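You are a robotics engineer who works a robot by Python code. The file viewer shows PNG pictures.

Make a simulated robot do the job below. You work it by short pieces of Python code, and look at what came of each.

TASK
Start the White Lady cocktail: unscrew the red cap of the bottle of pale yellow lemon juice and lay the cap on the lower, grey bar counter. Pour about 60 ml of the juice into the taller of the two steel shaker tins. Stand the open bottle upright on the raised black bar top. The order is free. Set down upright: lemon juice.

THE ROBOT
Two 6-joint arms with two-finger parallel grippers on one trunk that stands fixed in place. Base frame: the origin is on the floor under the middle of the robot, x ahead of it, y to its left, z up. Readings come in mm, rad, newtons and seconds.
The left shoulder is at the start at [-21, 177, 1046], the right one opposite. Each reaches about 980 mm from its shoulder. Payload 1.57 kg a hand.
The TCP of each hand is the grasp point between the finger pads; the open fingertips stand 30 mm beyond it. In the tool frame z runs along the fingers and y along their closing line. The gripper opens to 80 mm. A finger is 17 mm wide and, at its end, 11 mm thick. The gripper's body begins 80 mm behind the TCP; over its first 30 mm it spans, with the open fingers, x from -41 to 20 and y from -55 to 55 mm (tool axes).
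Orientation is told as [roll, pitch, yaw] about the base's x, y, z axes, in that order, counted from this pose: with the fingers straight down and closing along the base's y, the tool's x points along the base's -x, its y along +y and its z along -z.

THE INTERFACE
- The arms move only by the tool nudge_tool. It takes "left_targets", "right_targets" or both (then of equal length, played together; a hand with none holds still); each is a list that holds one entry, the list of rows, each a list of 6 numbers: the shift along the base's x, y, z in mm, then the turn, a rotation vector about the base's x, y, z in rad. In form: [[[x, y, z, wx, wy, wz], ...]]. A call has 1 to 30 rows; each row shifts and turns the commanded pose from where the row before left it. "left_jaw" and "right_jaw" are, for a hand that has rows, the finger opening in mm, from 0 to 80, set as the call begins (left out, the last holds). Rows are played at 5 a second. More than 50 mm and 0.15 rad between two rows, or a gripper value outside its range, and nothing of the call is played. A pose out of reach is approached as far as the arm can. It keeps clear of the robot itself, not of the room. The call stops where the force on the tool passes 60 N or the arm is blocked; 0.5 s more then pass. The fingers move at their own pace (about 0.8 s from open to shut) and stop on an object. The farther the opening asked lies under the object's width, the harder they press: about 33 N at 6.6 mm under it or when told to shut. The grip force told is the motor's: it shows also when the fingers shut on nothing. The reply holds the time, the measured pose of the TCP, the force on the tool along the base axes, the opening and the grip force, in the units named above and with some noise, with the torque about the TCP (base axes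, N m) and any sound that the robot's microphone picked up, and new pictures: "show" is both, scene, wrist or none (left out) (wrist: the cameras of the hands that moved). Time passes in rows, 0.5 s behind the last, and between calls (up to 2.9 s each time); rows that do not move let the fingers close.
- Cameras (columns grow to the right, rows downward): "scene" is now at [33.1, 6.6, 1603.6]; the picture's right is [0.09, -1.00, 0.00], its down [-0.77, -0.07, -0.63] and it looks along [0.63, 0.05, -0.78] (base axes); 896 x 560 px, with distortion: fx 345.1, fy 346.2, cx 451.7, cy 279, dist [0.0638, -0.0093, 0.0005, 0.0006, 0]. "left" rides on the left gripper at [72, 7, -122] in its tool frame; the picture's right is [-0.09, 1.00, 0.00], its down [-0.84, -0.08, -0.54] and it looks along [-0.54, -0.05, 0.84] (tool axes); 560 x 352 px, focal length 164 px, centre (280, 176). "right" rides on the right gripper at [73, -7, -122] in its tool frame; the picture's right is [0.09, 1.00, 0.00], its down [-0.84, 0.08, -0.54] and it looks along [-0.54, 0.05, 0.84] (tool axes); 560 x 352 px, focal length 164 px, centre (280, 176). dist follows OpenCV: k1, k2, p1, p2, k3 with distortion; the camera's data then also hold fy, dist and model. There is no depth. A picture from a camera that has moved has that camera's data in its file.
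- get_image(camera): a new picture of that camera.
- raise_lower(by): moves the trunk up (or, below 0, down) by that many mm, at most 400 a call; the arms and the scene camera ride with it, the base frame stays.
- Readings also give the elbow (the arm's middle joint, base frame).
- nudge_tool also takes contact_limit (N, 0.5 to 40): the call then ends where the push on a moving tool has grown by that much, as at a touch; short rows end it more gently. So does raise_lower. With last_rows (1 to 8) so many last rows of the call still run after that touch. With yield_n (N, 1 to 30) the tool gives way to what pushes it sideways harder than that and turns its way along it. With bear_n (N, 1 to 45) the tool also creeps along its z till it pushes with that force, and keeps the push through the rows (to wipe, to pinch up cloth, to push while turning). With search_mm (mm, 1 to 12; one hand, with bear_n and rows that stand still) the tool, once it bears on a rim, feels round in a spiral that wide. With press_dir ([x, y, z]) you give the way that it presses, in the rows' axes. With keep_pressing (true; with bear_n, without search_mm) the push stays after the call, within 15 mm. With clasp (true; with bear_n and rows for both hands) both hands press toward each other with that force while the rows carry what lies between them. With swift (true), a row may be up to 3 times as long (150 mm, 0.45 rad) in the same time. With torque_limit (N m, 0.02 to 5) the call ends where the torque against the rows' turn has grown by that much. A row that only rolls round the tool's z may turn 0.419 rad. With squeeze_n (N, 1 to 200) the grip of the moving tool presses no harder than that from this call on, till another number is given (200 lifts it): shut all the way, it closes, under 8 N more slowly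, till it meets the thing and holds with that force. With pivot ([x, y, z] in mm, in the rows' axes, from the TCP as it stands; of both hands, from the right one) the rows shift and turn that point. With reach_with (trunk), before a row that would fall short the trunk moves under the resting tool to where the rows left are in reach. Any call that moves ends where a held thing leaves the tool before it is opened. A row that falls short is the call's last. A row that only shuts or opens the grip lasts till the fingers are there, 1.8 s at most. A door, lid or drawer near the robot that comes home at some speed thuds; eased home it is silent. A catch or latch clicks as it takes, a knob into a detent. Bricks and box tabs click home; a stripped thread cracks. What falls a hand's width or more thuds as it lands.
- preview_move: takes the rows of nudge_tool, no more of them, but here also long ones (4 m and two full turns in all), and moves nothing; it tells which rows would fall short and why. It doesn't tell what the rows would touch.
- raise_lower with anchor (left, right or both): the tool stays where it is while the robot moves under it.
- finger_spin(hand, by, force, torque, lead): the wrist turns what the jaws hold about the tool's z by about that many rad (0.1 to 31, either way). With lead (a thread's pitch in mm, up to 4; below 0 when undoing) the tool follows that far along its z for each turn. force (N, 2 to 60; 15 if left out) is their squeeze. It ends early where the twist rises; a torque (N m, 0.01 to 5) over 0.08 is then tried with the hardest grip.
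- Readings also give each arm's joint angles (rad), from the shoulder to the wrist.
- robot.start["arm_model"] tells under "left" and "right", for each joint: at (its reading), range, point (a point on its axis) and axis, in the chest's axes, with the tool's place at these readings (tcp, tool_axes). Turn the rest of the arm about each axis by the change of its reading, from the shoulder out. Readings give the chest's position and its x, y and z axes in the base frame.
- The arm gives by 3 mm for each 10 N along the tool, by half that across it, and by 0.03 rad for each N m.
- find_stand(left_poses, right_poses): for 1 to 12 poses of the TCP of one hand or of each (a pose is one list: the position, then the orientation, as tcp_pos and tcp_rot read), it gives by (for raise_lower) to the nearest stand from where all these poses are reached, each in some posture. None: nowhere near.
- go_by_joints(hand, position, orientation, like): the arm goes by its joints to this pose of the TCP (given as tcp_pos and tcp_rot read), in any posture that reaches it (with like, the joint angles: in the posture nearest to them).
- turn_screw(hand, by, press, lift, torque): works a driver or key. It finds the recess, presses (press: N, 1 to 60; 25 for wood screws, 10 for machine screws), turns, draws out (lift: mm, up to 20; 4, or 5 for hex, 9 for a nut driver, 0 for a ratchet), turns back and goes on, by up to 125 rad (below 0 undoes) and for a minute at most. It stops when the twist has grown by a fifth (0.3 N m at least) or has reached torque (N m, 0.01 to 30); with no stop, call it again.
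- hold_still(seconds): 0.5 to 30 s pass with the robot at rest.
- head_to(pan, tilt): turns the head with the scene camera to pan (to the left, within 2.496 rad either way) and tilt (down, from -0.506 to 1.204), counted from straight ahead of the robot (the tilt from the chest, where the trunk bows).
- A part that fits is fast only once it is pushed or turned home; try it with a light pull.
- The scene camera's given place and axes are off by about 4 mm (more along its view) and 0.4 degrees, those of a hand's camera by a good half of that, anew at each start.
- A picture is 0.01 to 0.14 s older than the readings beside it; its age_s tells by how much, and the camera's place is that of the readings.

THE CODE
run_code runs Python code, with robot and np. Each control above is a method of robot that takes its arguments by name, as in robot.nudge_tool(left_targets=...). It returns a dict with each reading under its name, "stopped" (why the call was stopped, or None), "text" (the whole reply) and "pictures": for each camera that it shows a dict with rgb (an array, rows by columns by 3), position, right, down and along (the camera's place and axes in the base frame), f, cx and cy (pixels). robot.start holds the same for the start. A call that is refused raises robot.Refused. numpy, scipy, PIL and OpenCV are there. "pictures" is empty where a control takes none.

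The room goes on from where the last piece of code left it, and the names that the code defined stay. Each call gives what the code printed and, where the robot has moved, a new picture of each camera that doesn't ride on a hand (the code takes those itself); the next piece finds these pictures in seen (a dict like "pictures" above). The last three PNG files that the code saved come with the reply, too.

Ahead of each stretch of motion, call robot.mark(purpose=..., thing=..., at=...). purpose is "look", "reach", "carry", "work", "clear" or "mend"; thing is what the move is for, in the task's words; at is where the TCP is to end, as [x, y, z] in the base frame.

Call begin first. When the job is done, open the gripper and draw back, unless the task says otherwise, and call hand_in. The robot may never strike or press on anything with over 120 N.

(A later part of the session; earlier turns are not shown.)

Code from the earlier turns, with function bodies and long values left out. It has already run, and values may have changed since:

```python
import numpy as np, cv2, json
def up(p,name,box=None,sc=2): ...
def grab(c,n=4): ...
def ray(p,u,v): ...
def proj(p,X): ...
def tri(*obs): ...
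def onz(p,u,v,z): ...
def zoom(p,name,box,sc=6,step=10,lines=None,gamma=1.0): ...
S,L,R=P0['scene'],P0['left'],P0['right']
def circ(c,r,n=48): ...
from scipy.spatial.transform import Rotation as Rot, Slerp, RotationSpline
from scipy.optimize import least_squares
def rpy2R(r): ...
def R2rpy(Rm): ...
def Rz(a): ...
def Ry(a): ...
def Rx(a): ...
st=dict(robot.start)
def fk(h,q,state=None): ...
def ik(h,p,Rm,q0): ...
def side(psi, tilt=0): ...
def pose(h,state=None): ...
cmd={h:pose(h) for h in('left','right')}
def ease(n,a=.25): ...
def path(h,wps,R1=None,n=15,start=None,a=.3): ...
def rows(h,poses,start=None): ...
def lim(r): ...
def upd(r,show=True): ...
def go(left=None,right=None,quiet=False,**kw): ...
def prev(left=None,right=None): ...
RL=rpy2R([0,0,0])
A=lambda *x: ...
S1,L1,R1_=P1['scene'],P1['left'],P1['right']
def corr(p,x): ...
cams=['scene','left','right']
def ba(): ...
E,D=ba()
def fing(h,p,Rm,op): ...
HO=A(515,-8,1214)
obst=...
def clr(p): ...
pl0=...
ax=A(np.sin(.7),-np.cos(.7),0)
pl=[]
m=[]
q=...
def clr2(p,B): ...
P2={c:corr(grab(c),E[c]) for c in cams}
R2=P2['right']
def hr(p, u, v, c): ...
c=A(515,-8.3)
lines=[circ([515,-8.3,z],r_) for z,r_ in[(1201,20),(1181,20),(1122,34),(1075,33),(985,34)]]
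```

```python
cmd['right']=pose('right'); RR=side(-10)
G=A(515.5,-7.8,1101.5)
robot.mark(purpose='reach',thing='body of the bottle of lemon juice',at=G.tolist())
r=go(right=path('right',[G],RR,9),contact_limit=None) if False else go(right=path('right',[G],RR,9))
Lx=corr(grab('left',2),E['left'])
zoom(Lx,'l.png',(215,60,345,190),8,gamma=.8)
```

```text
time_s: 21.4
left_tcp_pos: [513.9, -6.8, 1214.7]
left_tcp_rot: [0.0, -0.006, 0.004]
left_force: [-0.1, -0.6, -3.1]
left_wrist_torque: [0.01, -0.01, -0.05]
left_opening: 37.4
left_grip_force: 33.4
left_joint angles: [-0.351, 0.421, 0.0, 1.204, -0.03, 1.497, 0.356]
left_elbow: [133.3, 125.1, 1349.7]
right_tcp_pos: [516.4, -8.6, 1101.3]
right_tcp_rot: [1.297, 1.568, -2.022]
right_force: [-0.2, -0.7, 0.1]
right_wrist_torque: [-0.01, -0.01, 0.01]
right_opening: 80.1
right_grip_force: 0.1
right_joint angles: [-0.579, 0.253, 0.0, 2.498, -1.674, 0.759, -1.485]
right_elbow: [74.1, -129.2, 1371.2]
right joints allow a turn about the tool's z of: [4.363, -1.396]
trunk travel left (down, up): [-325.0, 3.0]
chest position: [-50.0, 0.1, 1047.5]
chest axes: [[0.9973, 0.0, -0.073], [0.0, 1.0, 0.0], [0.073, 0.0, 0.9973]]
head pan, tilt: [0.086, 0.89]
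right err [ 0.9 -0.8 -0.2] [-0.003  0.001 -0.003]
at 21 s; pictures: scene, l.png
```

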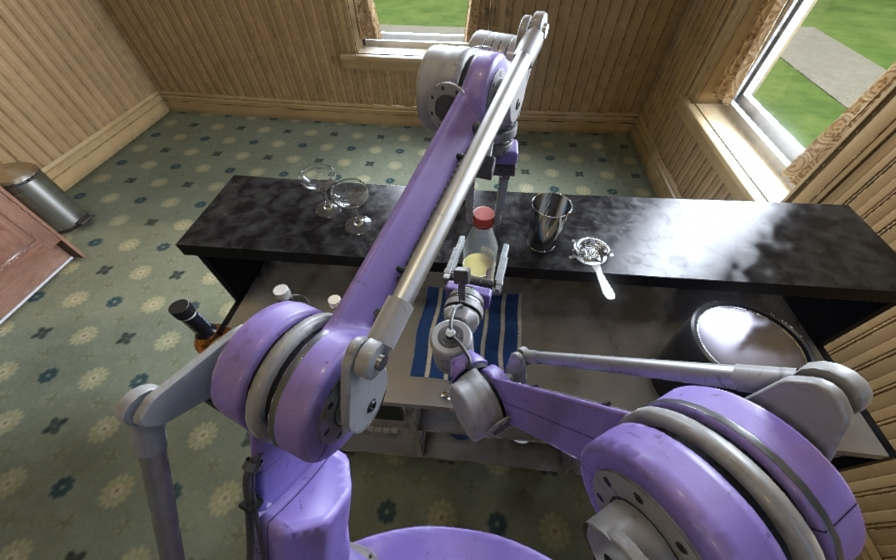

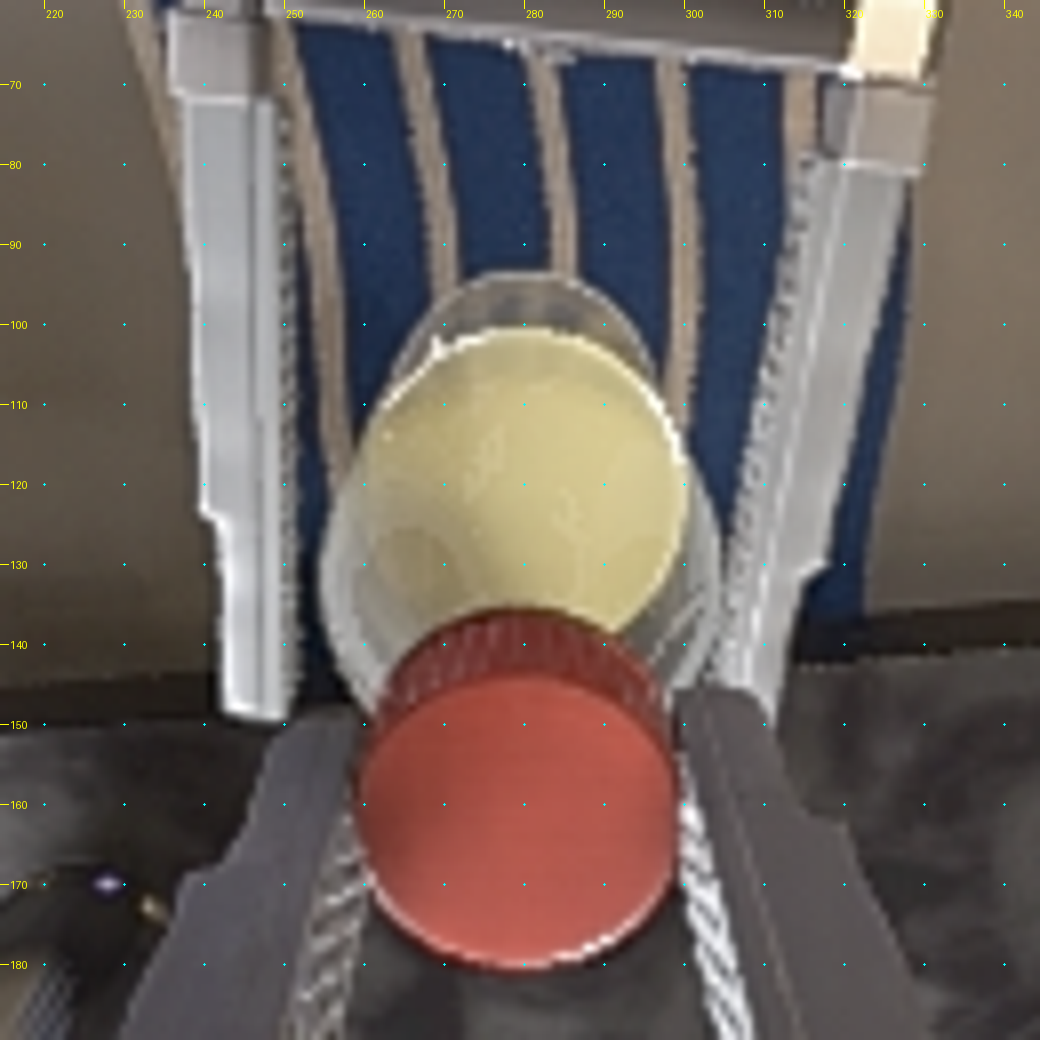

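```python
cmd['right']=(pose('right')[0],RR)
g=cmd['right'][0]+A(-.8,1.8,0)
r=go(right=[(g,RR)]*4,right_jaw=0)
P3={c:corr(grab(c),E[c]) for c in ['left','right']}
zoom(P3['left'],'l.png',(215,60,345,190),6,gamma=.8); zoom(P3['right'],'r.png',(190,0,370,240),5)
```

```text
time_s: 22.5
left_tcp_pos: [513.6, -6.8, 1214.4]
left_tcp_rot: [0.002, -0.003, 0.004]
left_force: [-0.4, 0.0, -3.1]
left_mean force: [-1.35, 0.55, -3.06]
left_wrist_torque: [0.0, 0.03, -0.01]
left_opening: 37.4
left_grip_force: 33.2
left_joint angles: [-0.351, 0.422, 0.0, 1.204, -0.028, 1.501, 0.354]
left_elbow: [133.3, 125.1, 1349.7]
right_tcp_pos: [515.3, -6.9, 1100.7]
right_tcp_rot: [2.281, 1.568, -1.038]
right_force: [0.9, -0.1, 0.2]
right_mean force: [1.39, -0.72, 0.58]
right_wrist_torque: [0.04, 0.11, -0.01]
right_opening: 66.4
right_grip_force: 33.0
right_joint angles: [-0.583, 0.258, 0.0, 2.501, -1.677, 0.763, -1.484]
right_elbow: [77.9, -126.9, 1371.2]
right joints allow a turn about the tool's z of: [4.363, -1.396]
trunk travel left (down, up): [-325.0, 3.0]
chest position: [-50.0, 0.0, 1047.5]
chest axes: [[0.9973, 0.0, -0.073], [0.0, 1.0, 0.0001], [0.073, -0.0001, 0.9973]]
head pan, tilt: [0.086, 0.89]
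right err [-0.3 -0.1 -0.6] [-0.002 -0.001 -0.003]
at 23 s; pictures: scene, l.png, r.png
```

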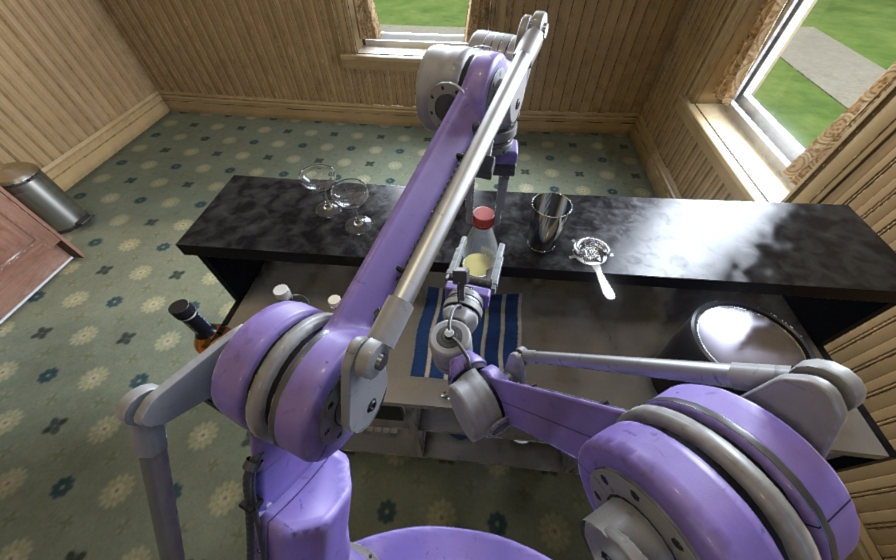

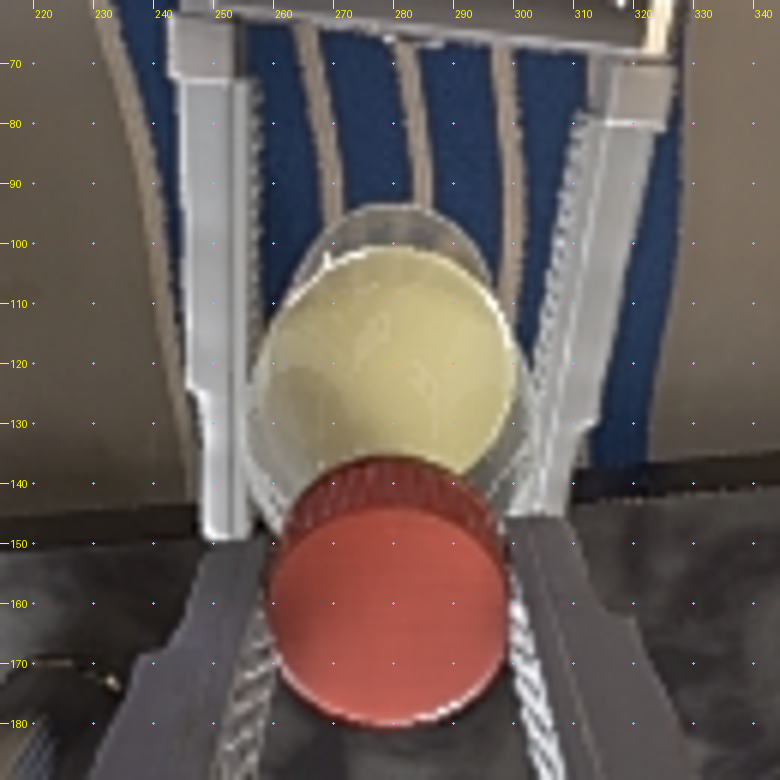

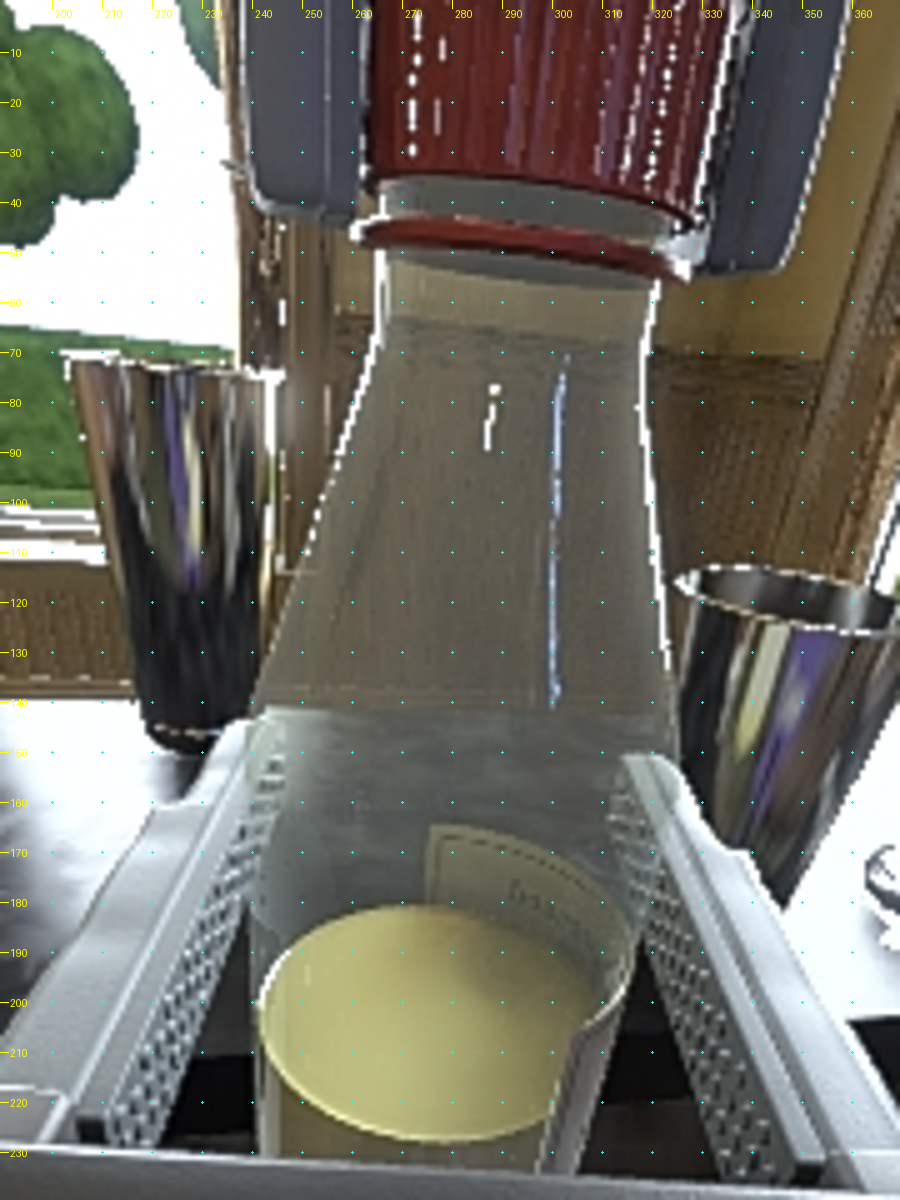

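```python
robot.mark(purpose='work',thing='red cap of the lemon juice bottle (unscrew)',at=[514,-7,1225])
cmd['left']=pose('left'); p,B=cmd['left']
r=go([(p,B),(p,B),(p+A(.3,0,1.5),B),(p+A(.7,0,4),B)],left_jaw=48)
P4=corr(grab('right'),E['right']); st4=dict(st); zoom(P4,'r.png',(190,0,370,240),5)
```

```text
time_s: 24.2
left_tcp_pos: [514.3, -7.4, 1218.5]
left_tcp_rot: [0.002, -0.003, 0.004]
left_force: [0.0, -0.3, 1.3]
left_wrist_torque: [0.01, 0.0, 0.03]
left_opening: 47.8
left_grip_force: 0.0
left_joint angles: [-0.351, 0.429, 0.0, 1.187, -0.028, 1.501, 0.354]
left_elbow: [135.9, 127.6, 1348.3]
right_tcp_pos: [515.0, -6.8, 1100.7]
right_tcp_rot: [2.723, 1.563, -0.594]
right_force: [0.3, 0.9, 0.3]
right_wrist_torque: [-0.02, 0.01, 0.0]
right_opening: 66.4
right_grip_force: 32.5
right_joint angles: [-0.585, 0.262, 0.0, 2.505, -1.684, 0.764, -1.478]
right_elbow: [77.6, -129.7, 1371.1]
left joints allow a turn about the tool's z of: [3.316, -2.618]
trunk travel left (down, up): [-325.0, 3.0]
chest position: [-50.0, 0.1, 1047.5]
chest axes: [[0.9973, 0.0, -0.073], [0.0, 1.0, 0.0], [0.073, 0.0, 0.9973]]
head pan, tilt: [0.086, 0.89]
left err [-0.  -0.6  0.1] [0. 0. 0.]
at 24 s; pictures: scene, r.png
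```

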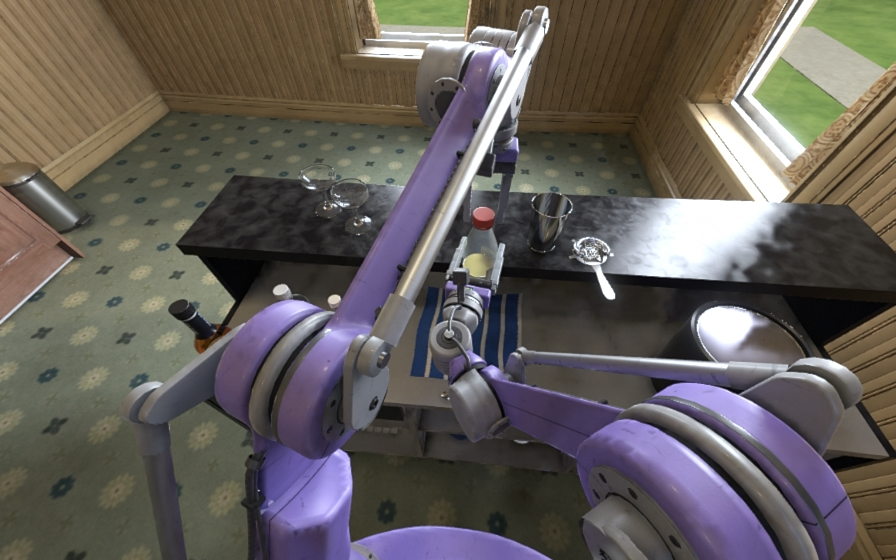

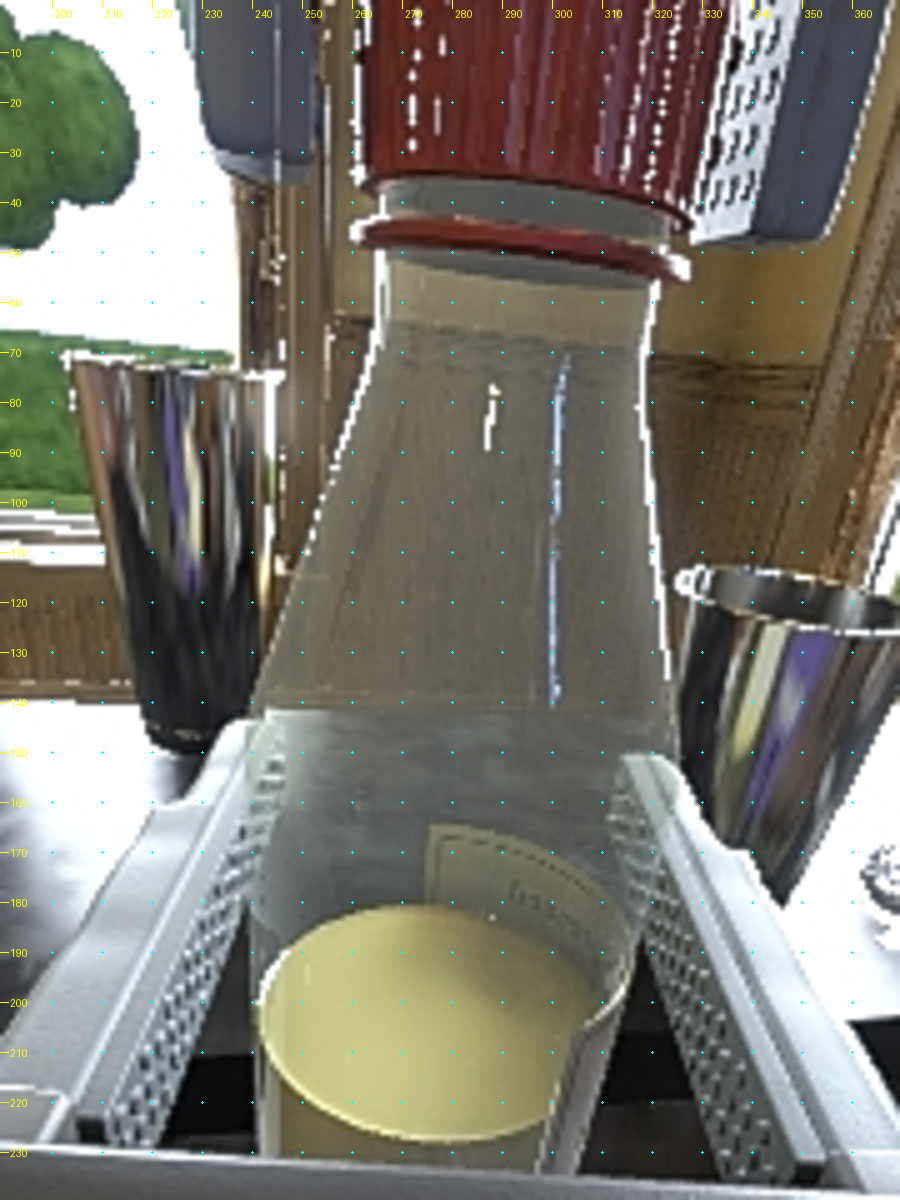

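```python
def brief(r,ks=('time_s','stopped','left_tcp_pos','left_tcp_rot','left_force','left_mean force','left_wrist_torque','left_opening','left_grip_force','right_tcp_pos','right_force','right_mean force','right_wrist_torque','right_opening')):
    for k in ks:
        if k in r: print(k,r[k])
r=robot.hold_still(seconds=2); upd(r,False); brief(r)
```

```text
time_s 26.2
stopped None
left_tcp_pos [514.3, -7.4, 1218.5]
left_tcp_rot [0.002, -0.003, 0.004]
left_force [-0.2, -0.2, -0.1]
left_mean force [0.14, 0.0, 0.03]
left_wrist_torque [0.0, 0.03, -0.01]
left_opening 47.8
left_grip_force 0.2
right_tcp_pos [515.0, -6.8, 1100.7]
right_force [0.5, 0.5, 0.5]
right_mean force [-0.16, 0.07, -0.03]
right_wrist_torque [-0.01, -0.04, 0.02]
right_opening 66.4
at 26 s; pictures: scene
```

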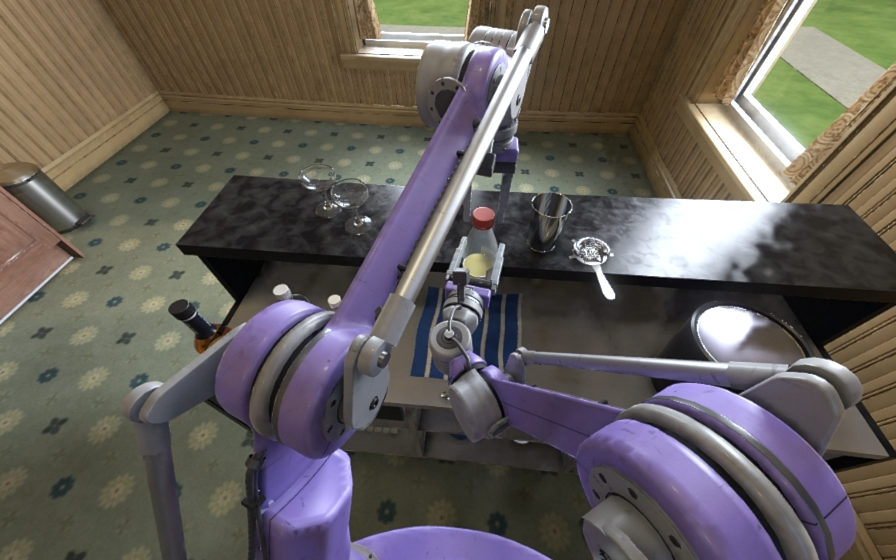

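```python
r=robot.finger_spin(hand='left',by=-14,force=33,torque=1.5,lead=-3)
upd(r); cmd['left']=pose('left')
P5={c:corr(grab(c),E[c]) for c in ['left','right']}
zoom(P5['left'],'l.png',(215,60,345,200),6,gamma=.8); zoom(P5['right'],'r.png',(190,0,370,240),5)
```

```text
time_s: 38.1
left_tcp_pos: [514.3, -7.3, 1226.4]
left_tcp_rot: [-0.001, -0.002, 2.269]
left_force: [0.9, 0.6, 0.1]
left_wrist_torque: [0.0, -0.04, -0.02]
left_opening: 37.6
left_grip_force: 32.7
left_joint angles: [-0.351, 0.438, 0.0, 1.157, -0.028, 1.503, 2.623]
left_elbow: [138.4, 128.2, 1346.2]
right_tcp_pos: [515.2, -6.8, 1100.7]
right_tcp_rot: [2.164, 1.564, -1.155]
right_force: [0.6, 0.3, 0.7]
right_wrist_torque: [0.02, -0.01, -0.02]
right_opening: 66.4
right_grip_force: 32.7
right_joint angles: [-0.585, 0.26, 0.0, 2.503, -1.681, 0.763, -1.485]
right_elbow: [77.6, -129.7, 1371.1]
trunk travel left (down, up): [-325.0, 3.0]
chest position: [-50.0, 0.1, 1047.5]
chest axes: [[0.9973, 0.0, -0.073], [0.0, 1.0, 0.0], [0.073, 0.0, 0.9973]]
head pan, tilt: [0.086, 0.89]
fingers rolled: -5.411
strokes: 3
stopped: it has come off its thread and is still held
at 38 s; pictures: scene, l.png, r.png
```

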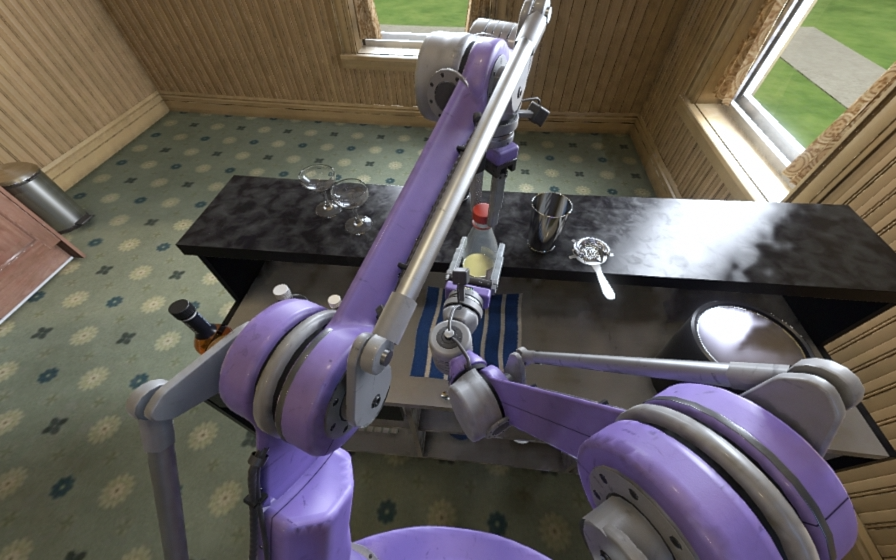

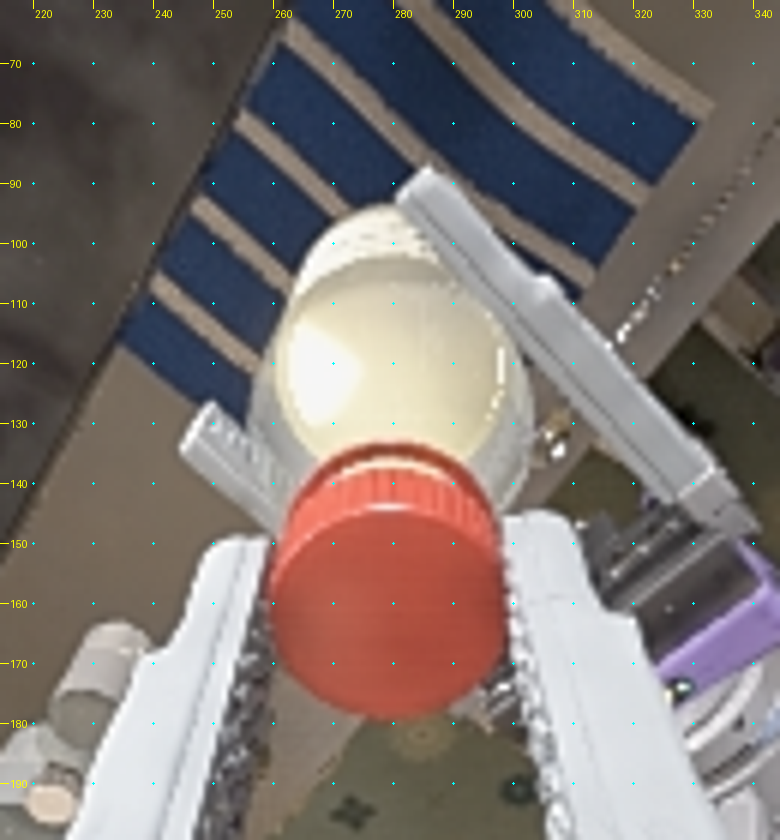

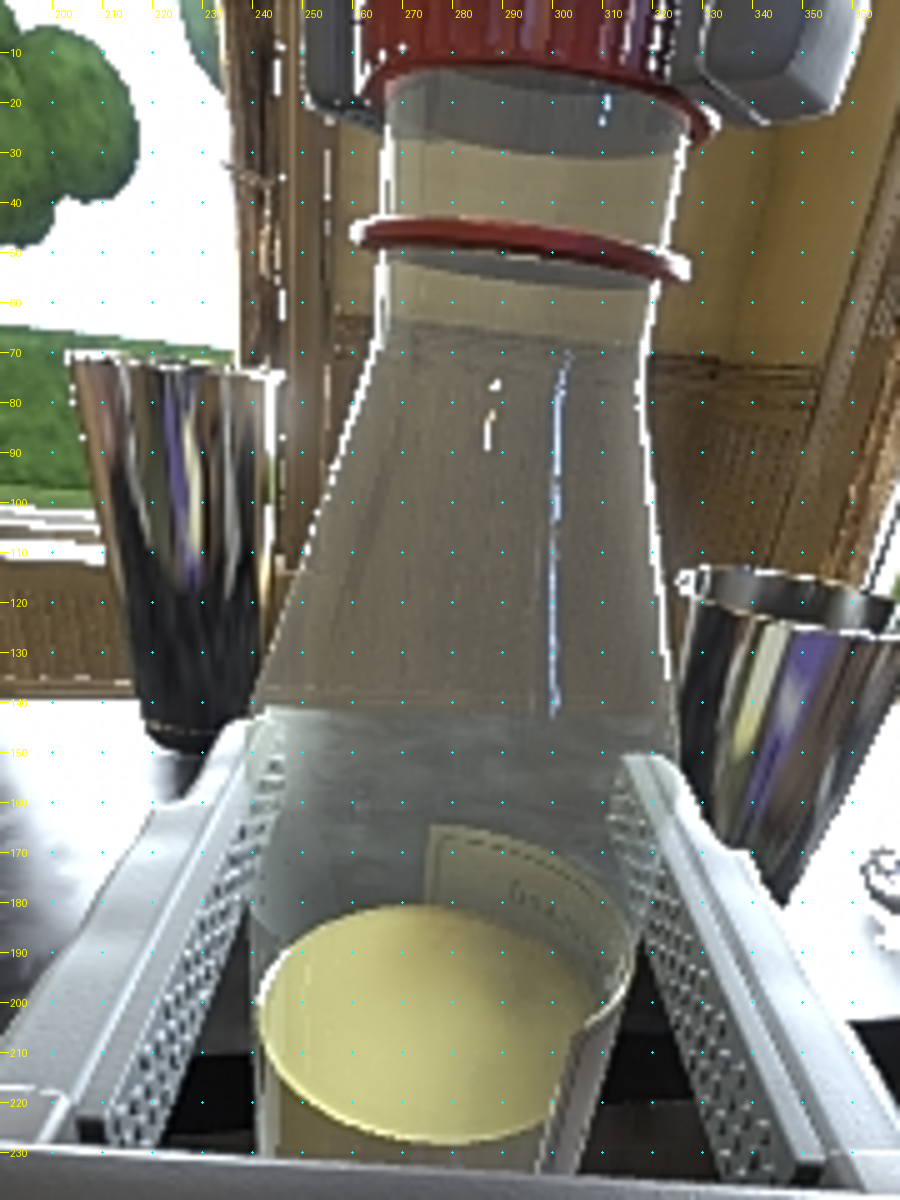

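```python
RL2=rpy2R([0,0,1.6]); p,B=cmd['left']
ps=path('left',[p+A(0,0,24),p+A(-3,30,38),(490,130,1215),(458,210,1050),(452,220,900),(452,220,772)],B,24,a=.3)
s_=np.r_[np.zeros(4),ease(15),np.ones(5)]; w=Rot.from_matrix(RL2@B.T).as_rotvec()
pl=[(x,Rot.from_rotvec(w*t).as_matrix()@B) for (x,_),t in zip(ps,s_)]
print([x.round(1).tolist() for x,_ in pl[:9]])
pv=prev(pl)
if 'every row' in pv['text']:
    robot.mark(purpose='carry',thing='red cap, to the grey bar counter',at=[452,220,756])
    r=go(pl,quiet=True); brief(r)
    P6={c:corr(grab(c),E[c]) for c in ['left','right']}; st6=dict(st)
    up(P6['left'],'l.png',sc=2); zoom(P6['right'],'r.png',(190,0,370,240),5)
```

```text
[[514.3, -7.3, 1231.0], [514.3, -7.3, 1243.0], [514.0, -3.9, 1255.5], [511.4, 21.6, 1264.4], [507.5, 48.5, 1260.5], [501.8, 80.0, 1248.4], [495.1, 110.6, 1230.4], [488.8, 134.2, 1211.0], [482.1, 154.1, 1187.4]]
L (np.float64(36.9), np.float64(0.054))
every row is in reach
time_s 43.1
stopped None
left_tcp_pos [450.5, 220.9, 772.2]
left_tcp_rot [-0.003, -0.002, 1.606]
left_force [0.8, -0.6, 0.9]
left_wrist_torque [0.0, 0.01, 0.0]
left_opening 37.6
left_grip_force 33.4
right_tcp_pos [515.2, -6.8, 1100.7]
right_force [0.8, 0.1, 0.3]
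right_wrist_torque [-0.01, -0.02, -0.03]
right_opening 66.3
at 43 s; pictures: scene, l.png, r.png
```

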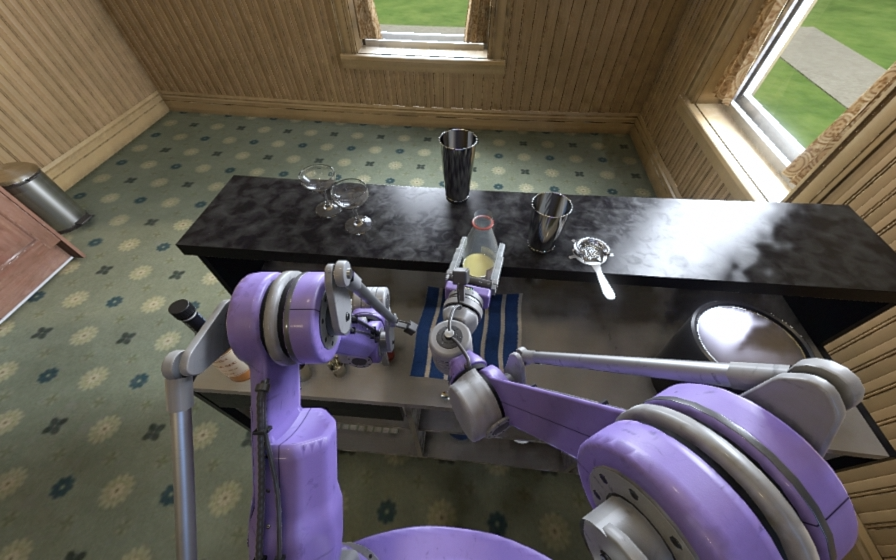

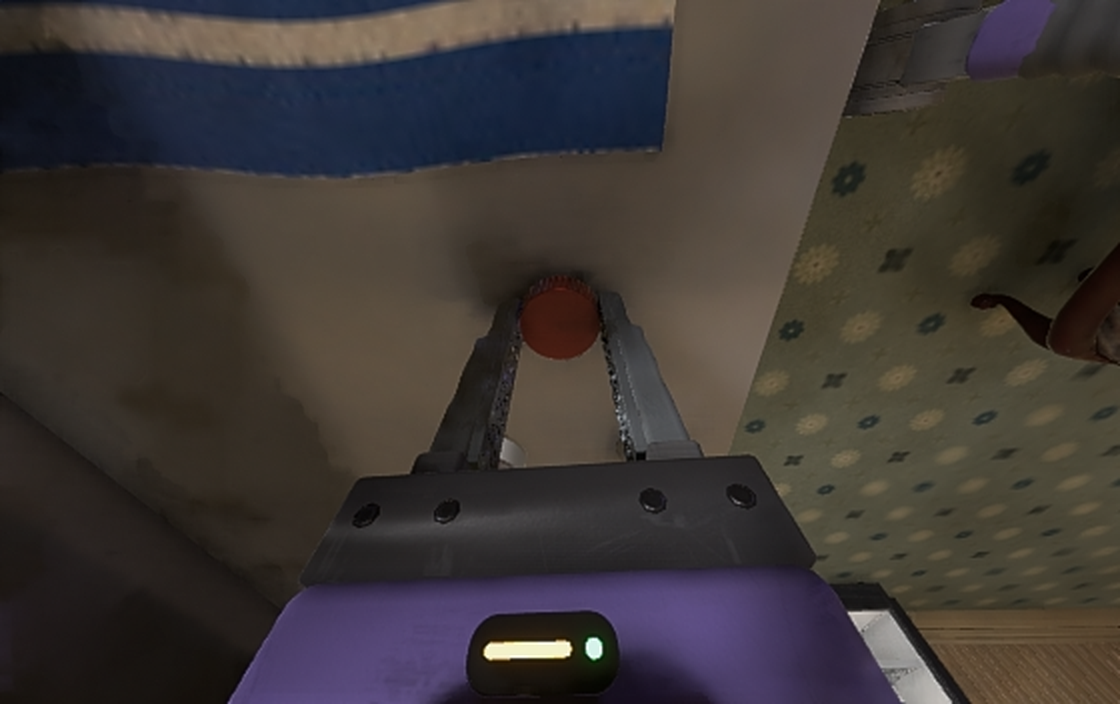

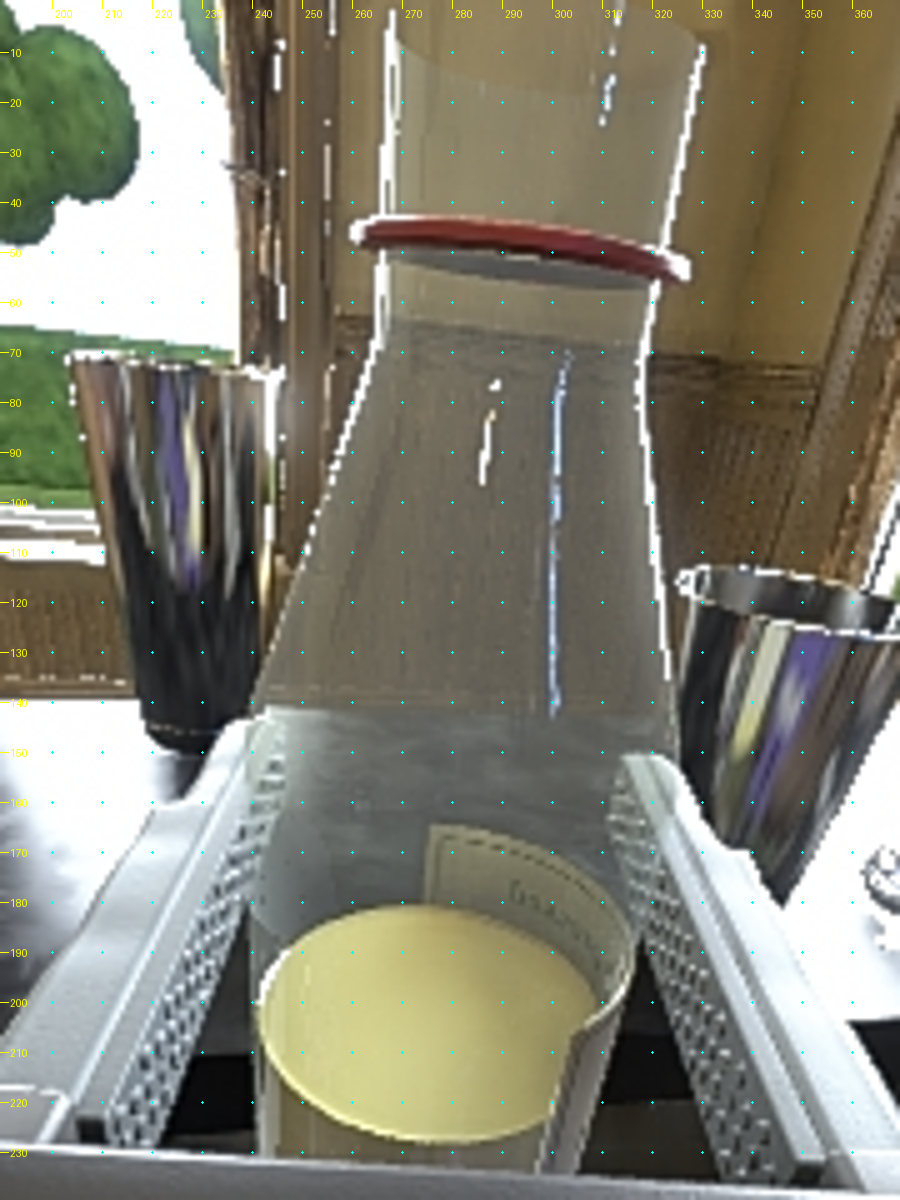

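```python
p,B=cmd['left']
dz=np.cumsum([4,4,3,2,2,2,2,2,2])
r=go([(p-A(0,0,d),B) for d in dz],contact_limit=3,quiet=True); brief(r)
```

```text
time_s 44.7
stopped stopped in row 5 (left hand): the force on the tool changed by as much as was asked; the commanded pose now lies on the row's line, as far along as the tool got
left_tcp_pos [451.2, 220.0, 761.1]
left_tcp_rot [-0.003, -0.002, 1.606]
left_force [-0.9, 0.3, 0.4]
left_wrist_torque [0.0, 0.0, 0.02]
left_opening 37.6
left_grip_force 33.2
right_tcp_pos [515.2, -6.9, 1100.3]
right_force [0.3, -0.3, 0.4]
right_wrist_torque [0.02, 0.03, 0.02]
right_opening 66.3
at 45 s; pictures: scene
```

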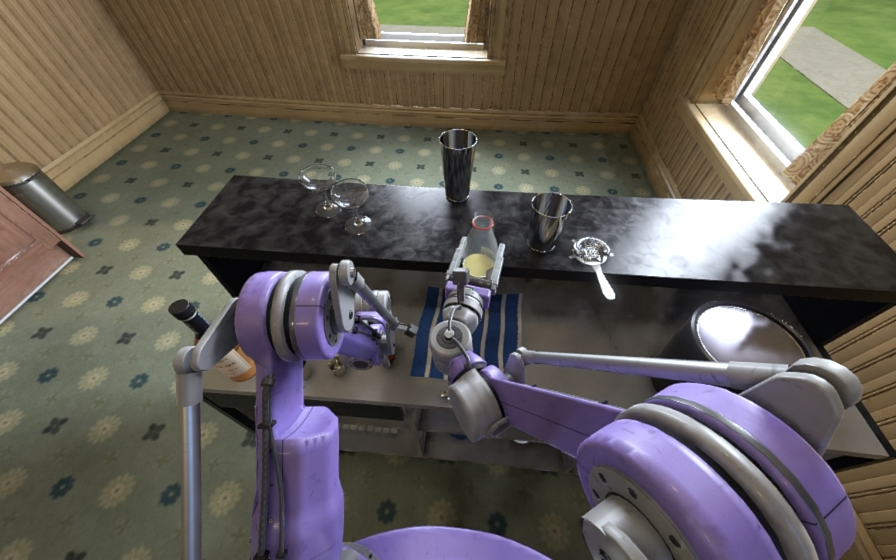

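```python
print(tri((P6['left'],331,75.3),(corr(L1,E['left']),51.5,65.5),(corr(S,E['scene']),410.3,375.3)))
robot.mark(purpose='clear',thing='red cap',at=[430,250,1020])
p,B=cmd['left']
pl=[(p,B)]*2+path('left',[p+A(0,0,70),(430,250,1020)],B,10)
r=go(pl,left_jaw=62,quiet=True); brief(r)
P7={c:corr(grab(c,6),E[c]) for c in cams}; st7=dict(st)
up(P7['left'],'l.png',sc=2); zoom(P7['right'],'r.png',(230,150,330,240),12,step=5); zoom(P7['scene'],'s.png',(440,190,520,310),9)
```

```text
(array([404.4, 153.4, 727.9]), [3.4, 2.2, 2.4])
time_s 47.9
stopped None
left_tcp_pos [430.0, 250.5, 1019.9]
left_tcp_rot [-0.003, -0.002, 1.606]
left_force [0.7, 0.0, -0.3]
left_wrist_torque [0.03, 0.0, -0.01]
left_opening 61.1
left_grip_force 0.1
right_tcp_pos [515.3, -6.8, 1100.3]
right_force [0.8, -0.6, 0.0]
right_wrist_torque [0.0, 0.0, -0.02]
right_opening 66.3
at 48 s; pictures: scene, l.png, r.png, s.png
```

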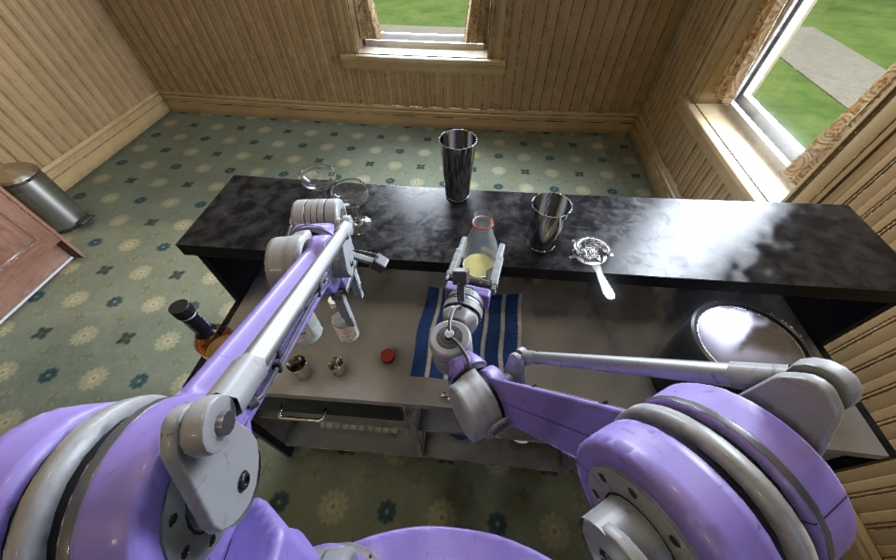

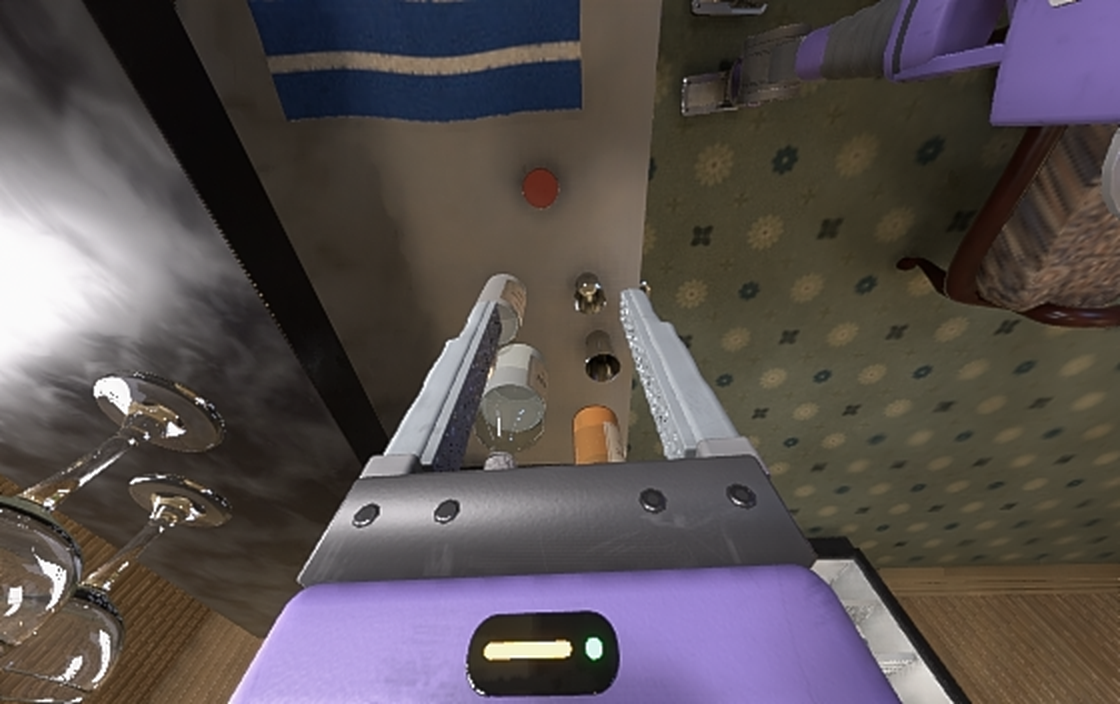

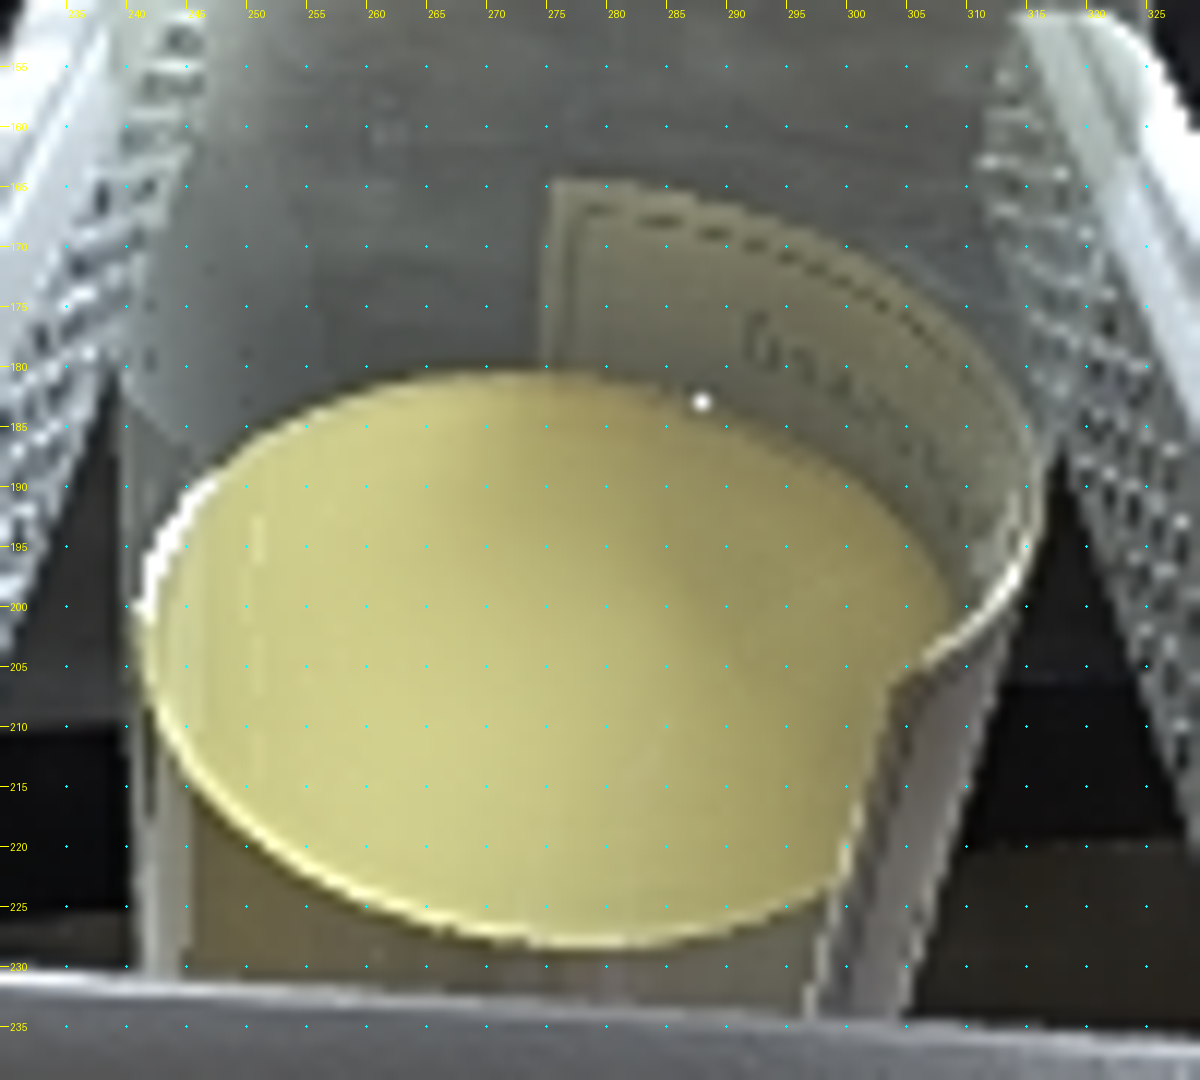

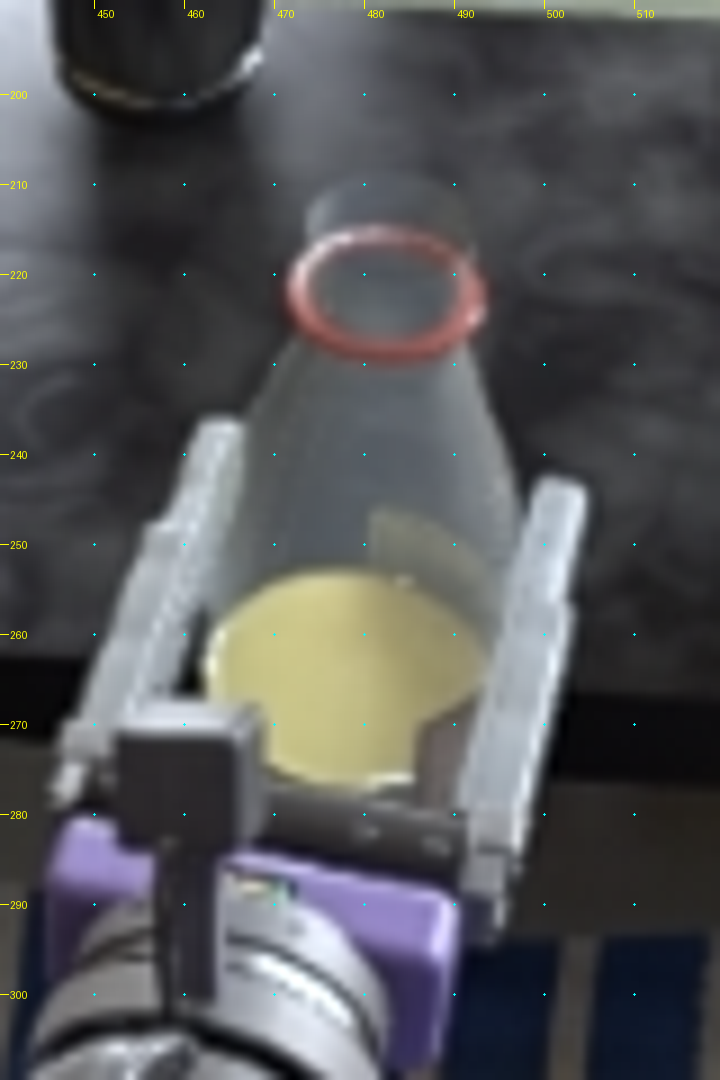

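```python
R7=P7['right']; pT,RT=pose('right'); print(pT,Rot.from_matrix(RT@RR.T).as_rotvec())
edge=[(241,200),(243.5,192),(250,186.3),(260,181.8),(270,180.3),(280,181),(290,183.9),(300,189),(306,194.5),(242,208),(245,215),(250,220),(260,225.6),(270,228),(280,228.6),(290,227),(297,224.6)]
label=[(276,164.3),(290,166.4),(300,170.2),(310,178.5),(315.5,187),(315,197),(310,202.5),(304,206.3)]
def rad(p,uv,c,z): return np.array([np.linalg.norm((lambda o,d:o+d*(z-o[2])/d[2])(*ray(p,u,v))[:2]-c) for u,v in uv])
for z in (1064,1066,1068):
    f=least_squares(lambda x:rad(R7,edge,x[:2],z)-x[2],[515,-7,33]); print(z,f.x,np.abs(f.fun).max())
for z in (1085,1087,1089):
    f=least_squares(lambda x:rad(R7,label,x[:2],z)-x[2],[515,-7,33]); print('label',z,f.x,np.abs(f.fun).max())
print('ring',tri((R7,293.5,49.8),(P7['scene'],482.4,222.3)))
print('surf',tri((R7,275.3,201.3),(P7['scene'],478.5,264.3)))
c=A(515,-7)
for u,v in [(267.6,3),(330.3,9),(266.5,35),(324.5,42),(260,46),(327.6,53.5),(265.4,60),(319.7,64),(264.8,68),(318.2,74),(259.5,83),(318.6,88),(251,108),(320.8,112),(244,128),(323.3,132),(239.5,142),(325,148),(239.3,190),(241.3,228),(305,232)]:
    print((u,v),[float(x) for x in hr(R7,u,v,c)])
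a=R7['rgb'][0:60,255:340].astype(float); a=np.clip((a-a.mean((0,1)))*4+128,0,255).astype(np.uint8)
X=dict(R7); X['rgb']=R7['rgb'].copy(); X['rgb'][0:60,255:340]=a
zoom(X,'r.png',(255,0,340,60),14,step=5,lines=[circ([515,-7,1200],16.3),circ([515,-7,1182],19.5)])
zoom(P7['scene'],'s.png',(460,200,505,240),20,step=5,lines=[circ([515,-7,1200],16.3),circ([515,-7,1182],19.5)],gamma=.7)
```

```text
[ 515.3   -6.8 1100.3] [-0.007 -0.003 -0.002]
1064 [514.935  -6.907  33.667] 0.739443565079597
1066 [512.723  -6.392  33.034] 0.725519647024754
1068 [510.512  -5.877  32.4  ] 0.7115958535695839
label 1085 [514.376  -6.215  34.885] 0.8051628833046394
label 1087 [511.632  -5.59   34.066] 0.7862650434326355
label 1089 [508.888  -4.964  33.248] 0.76736739155848
ring (array([ 514.2,   -7.1, 1180.8]), [0.2, 0.2])
surf (array([ 519. ,   -7.1, 1059.6]), [0.5, 0.5])
(267.6, 3) [1198.4, -15.6]
(330.3, 9) [1198.8, 17.1]
(266.5, 35) [1185.7, -15.5]
(324.5, 42) [1185.6, 17.4]
(260, 46) [1180.4, -19.0]
(327.6, 53.5) [1180.6, 20.3]
(265.4, 60) [1174.3, -15.6]
(319.7, 64) [1175.4, 17.0]
(264.8, 68) [1170.2, -15.8]
(318.2, 74) [1170.4, 17.3]
(259.5, 83) [1162.0, -18.7]
(318.6, 88) [1163.0, 19.1]
(251, 108) [1146.9, -24.0]
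(320.8, 112) [1149.4, 23.7]
(244, 128) [1133.5, -28.8]
(323.3, 132) [1137.0, 28.4]
(239.5, 142) [1123.4, -32.3]
(325, 148) [1126.2, 32.3]
(239.3, 190) [1079.5, -34.0]
(241.3, 228) [1029.5, -33.8]
(305, 232) [1034.5, 34.6]
at 48 s; pictures: r.png, s.png
```

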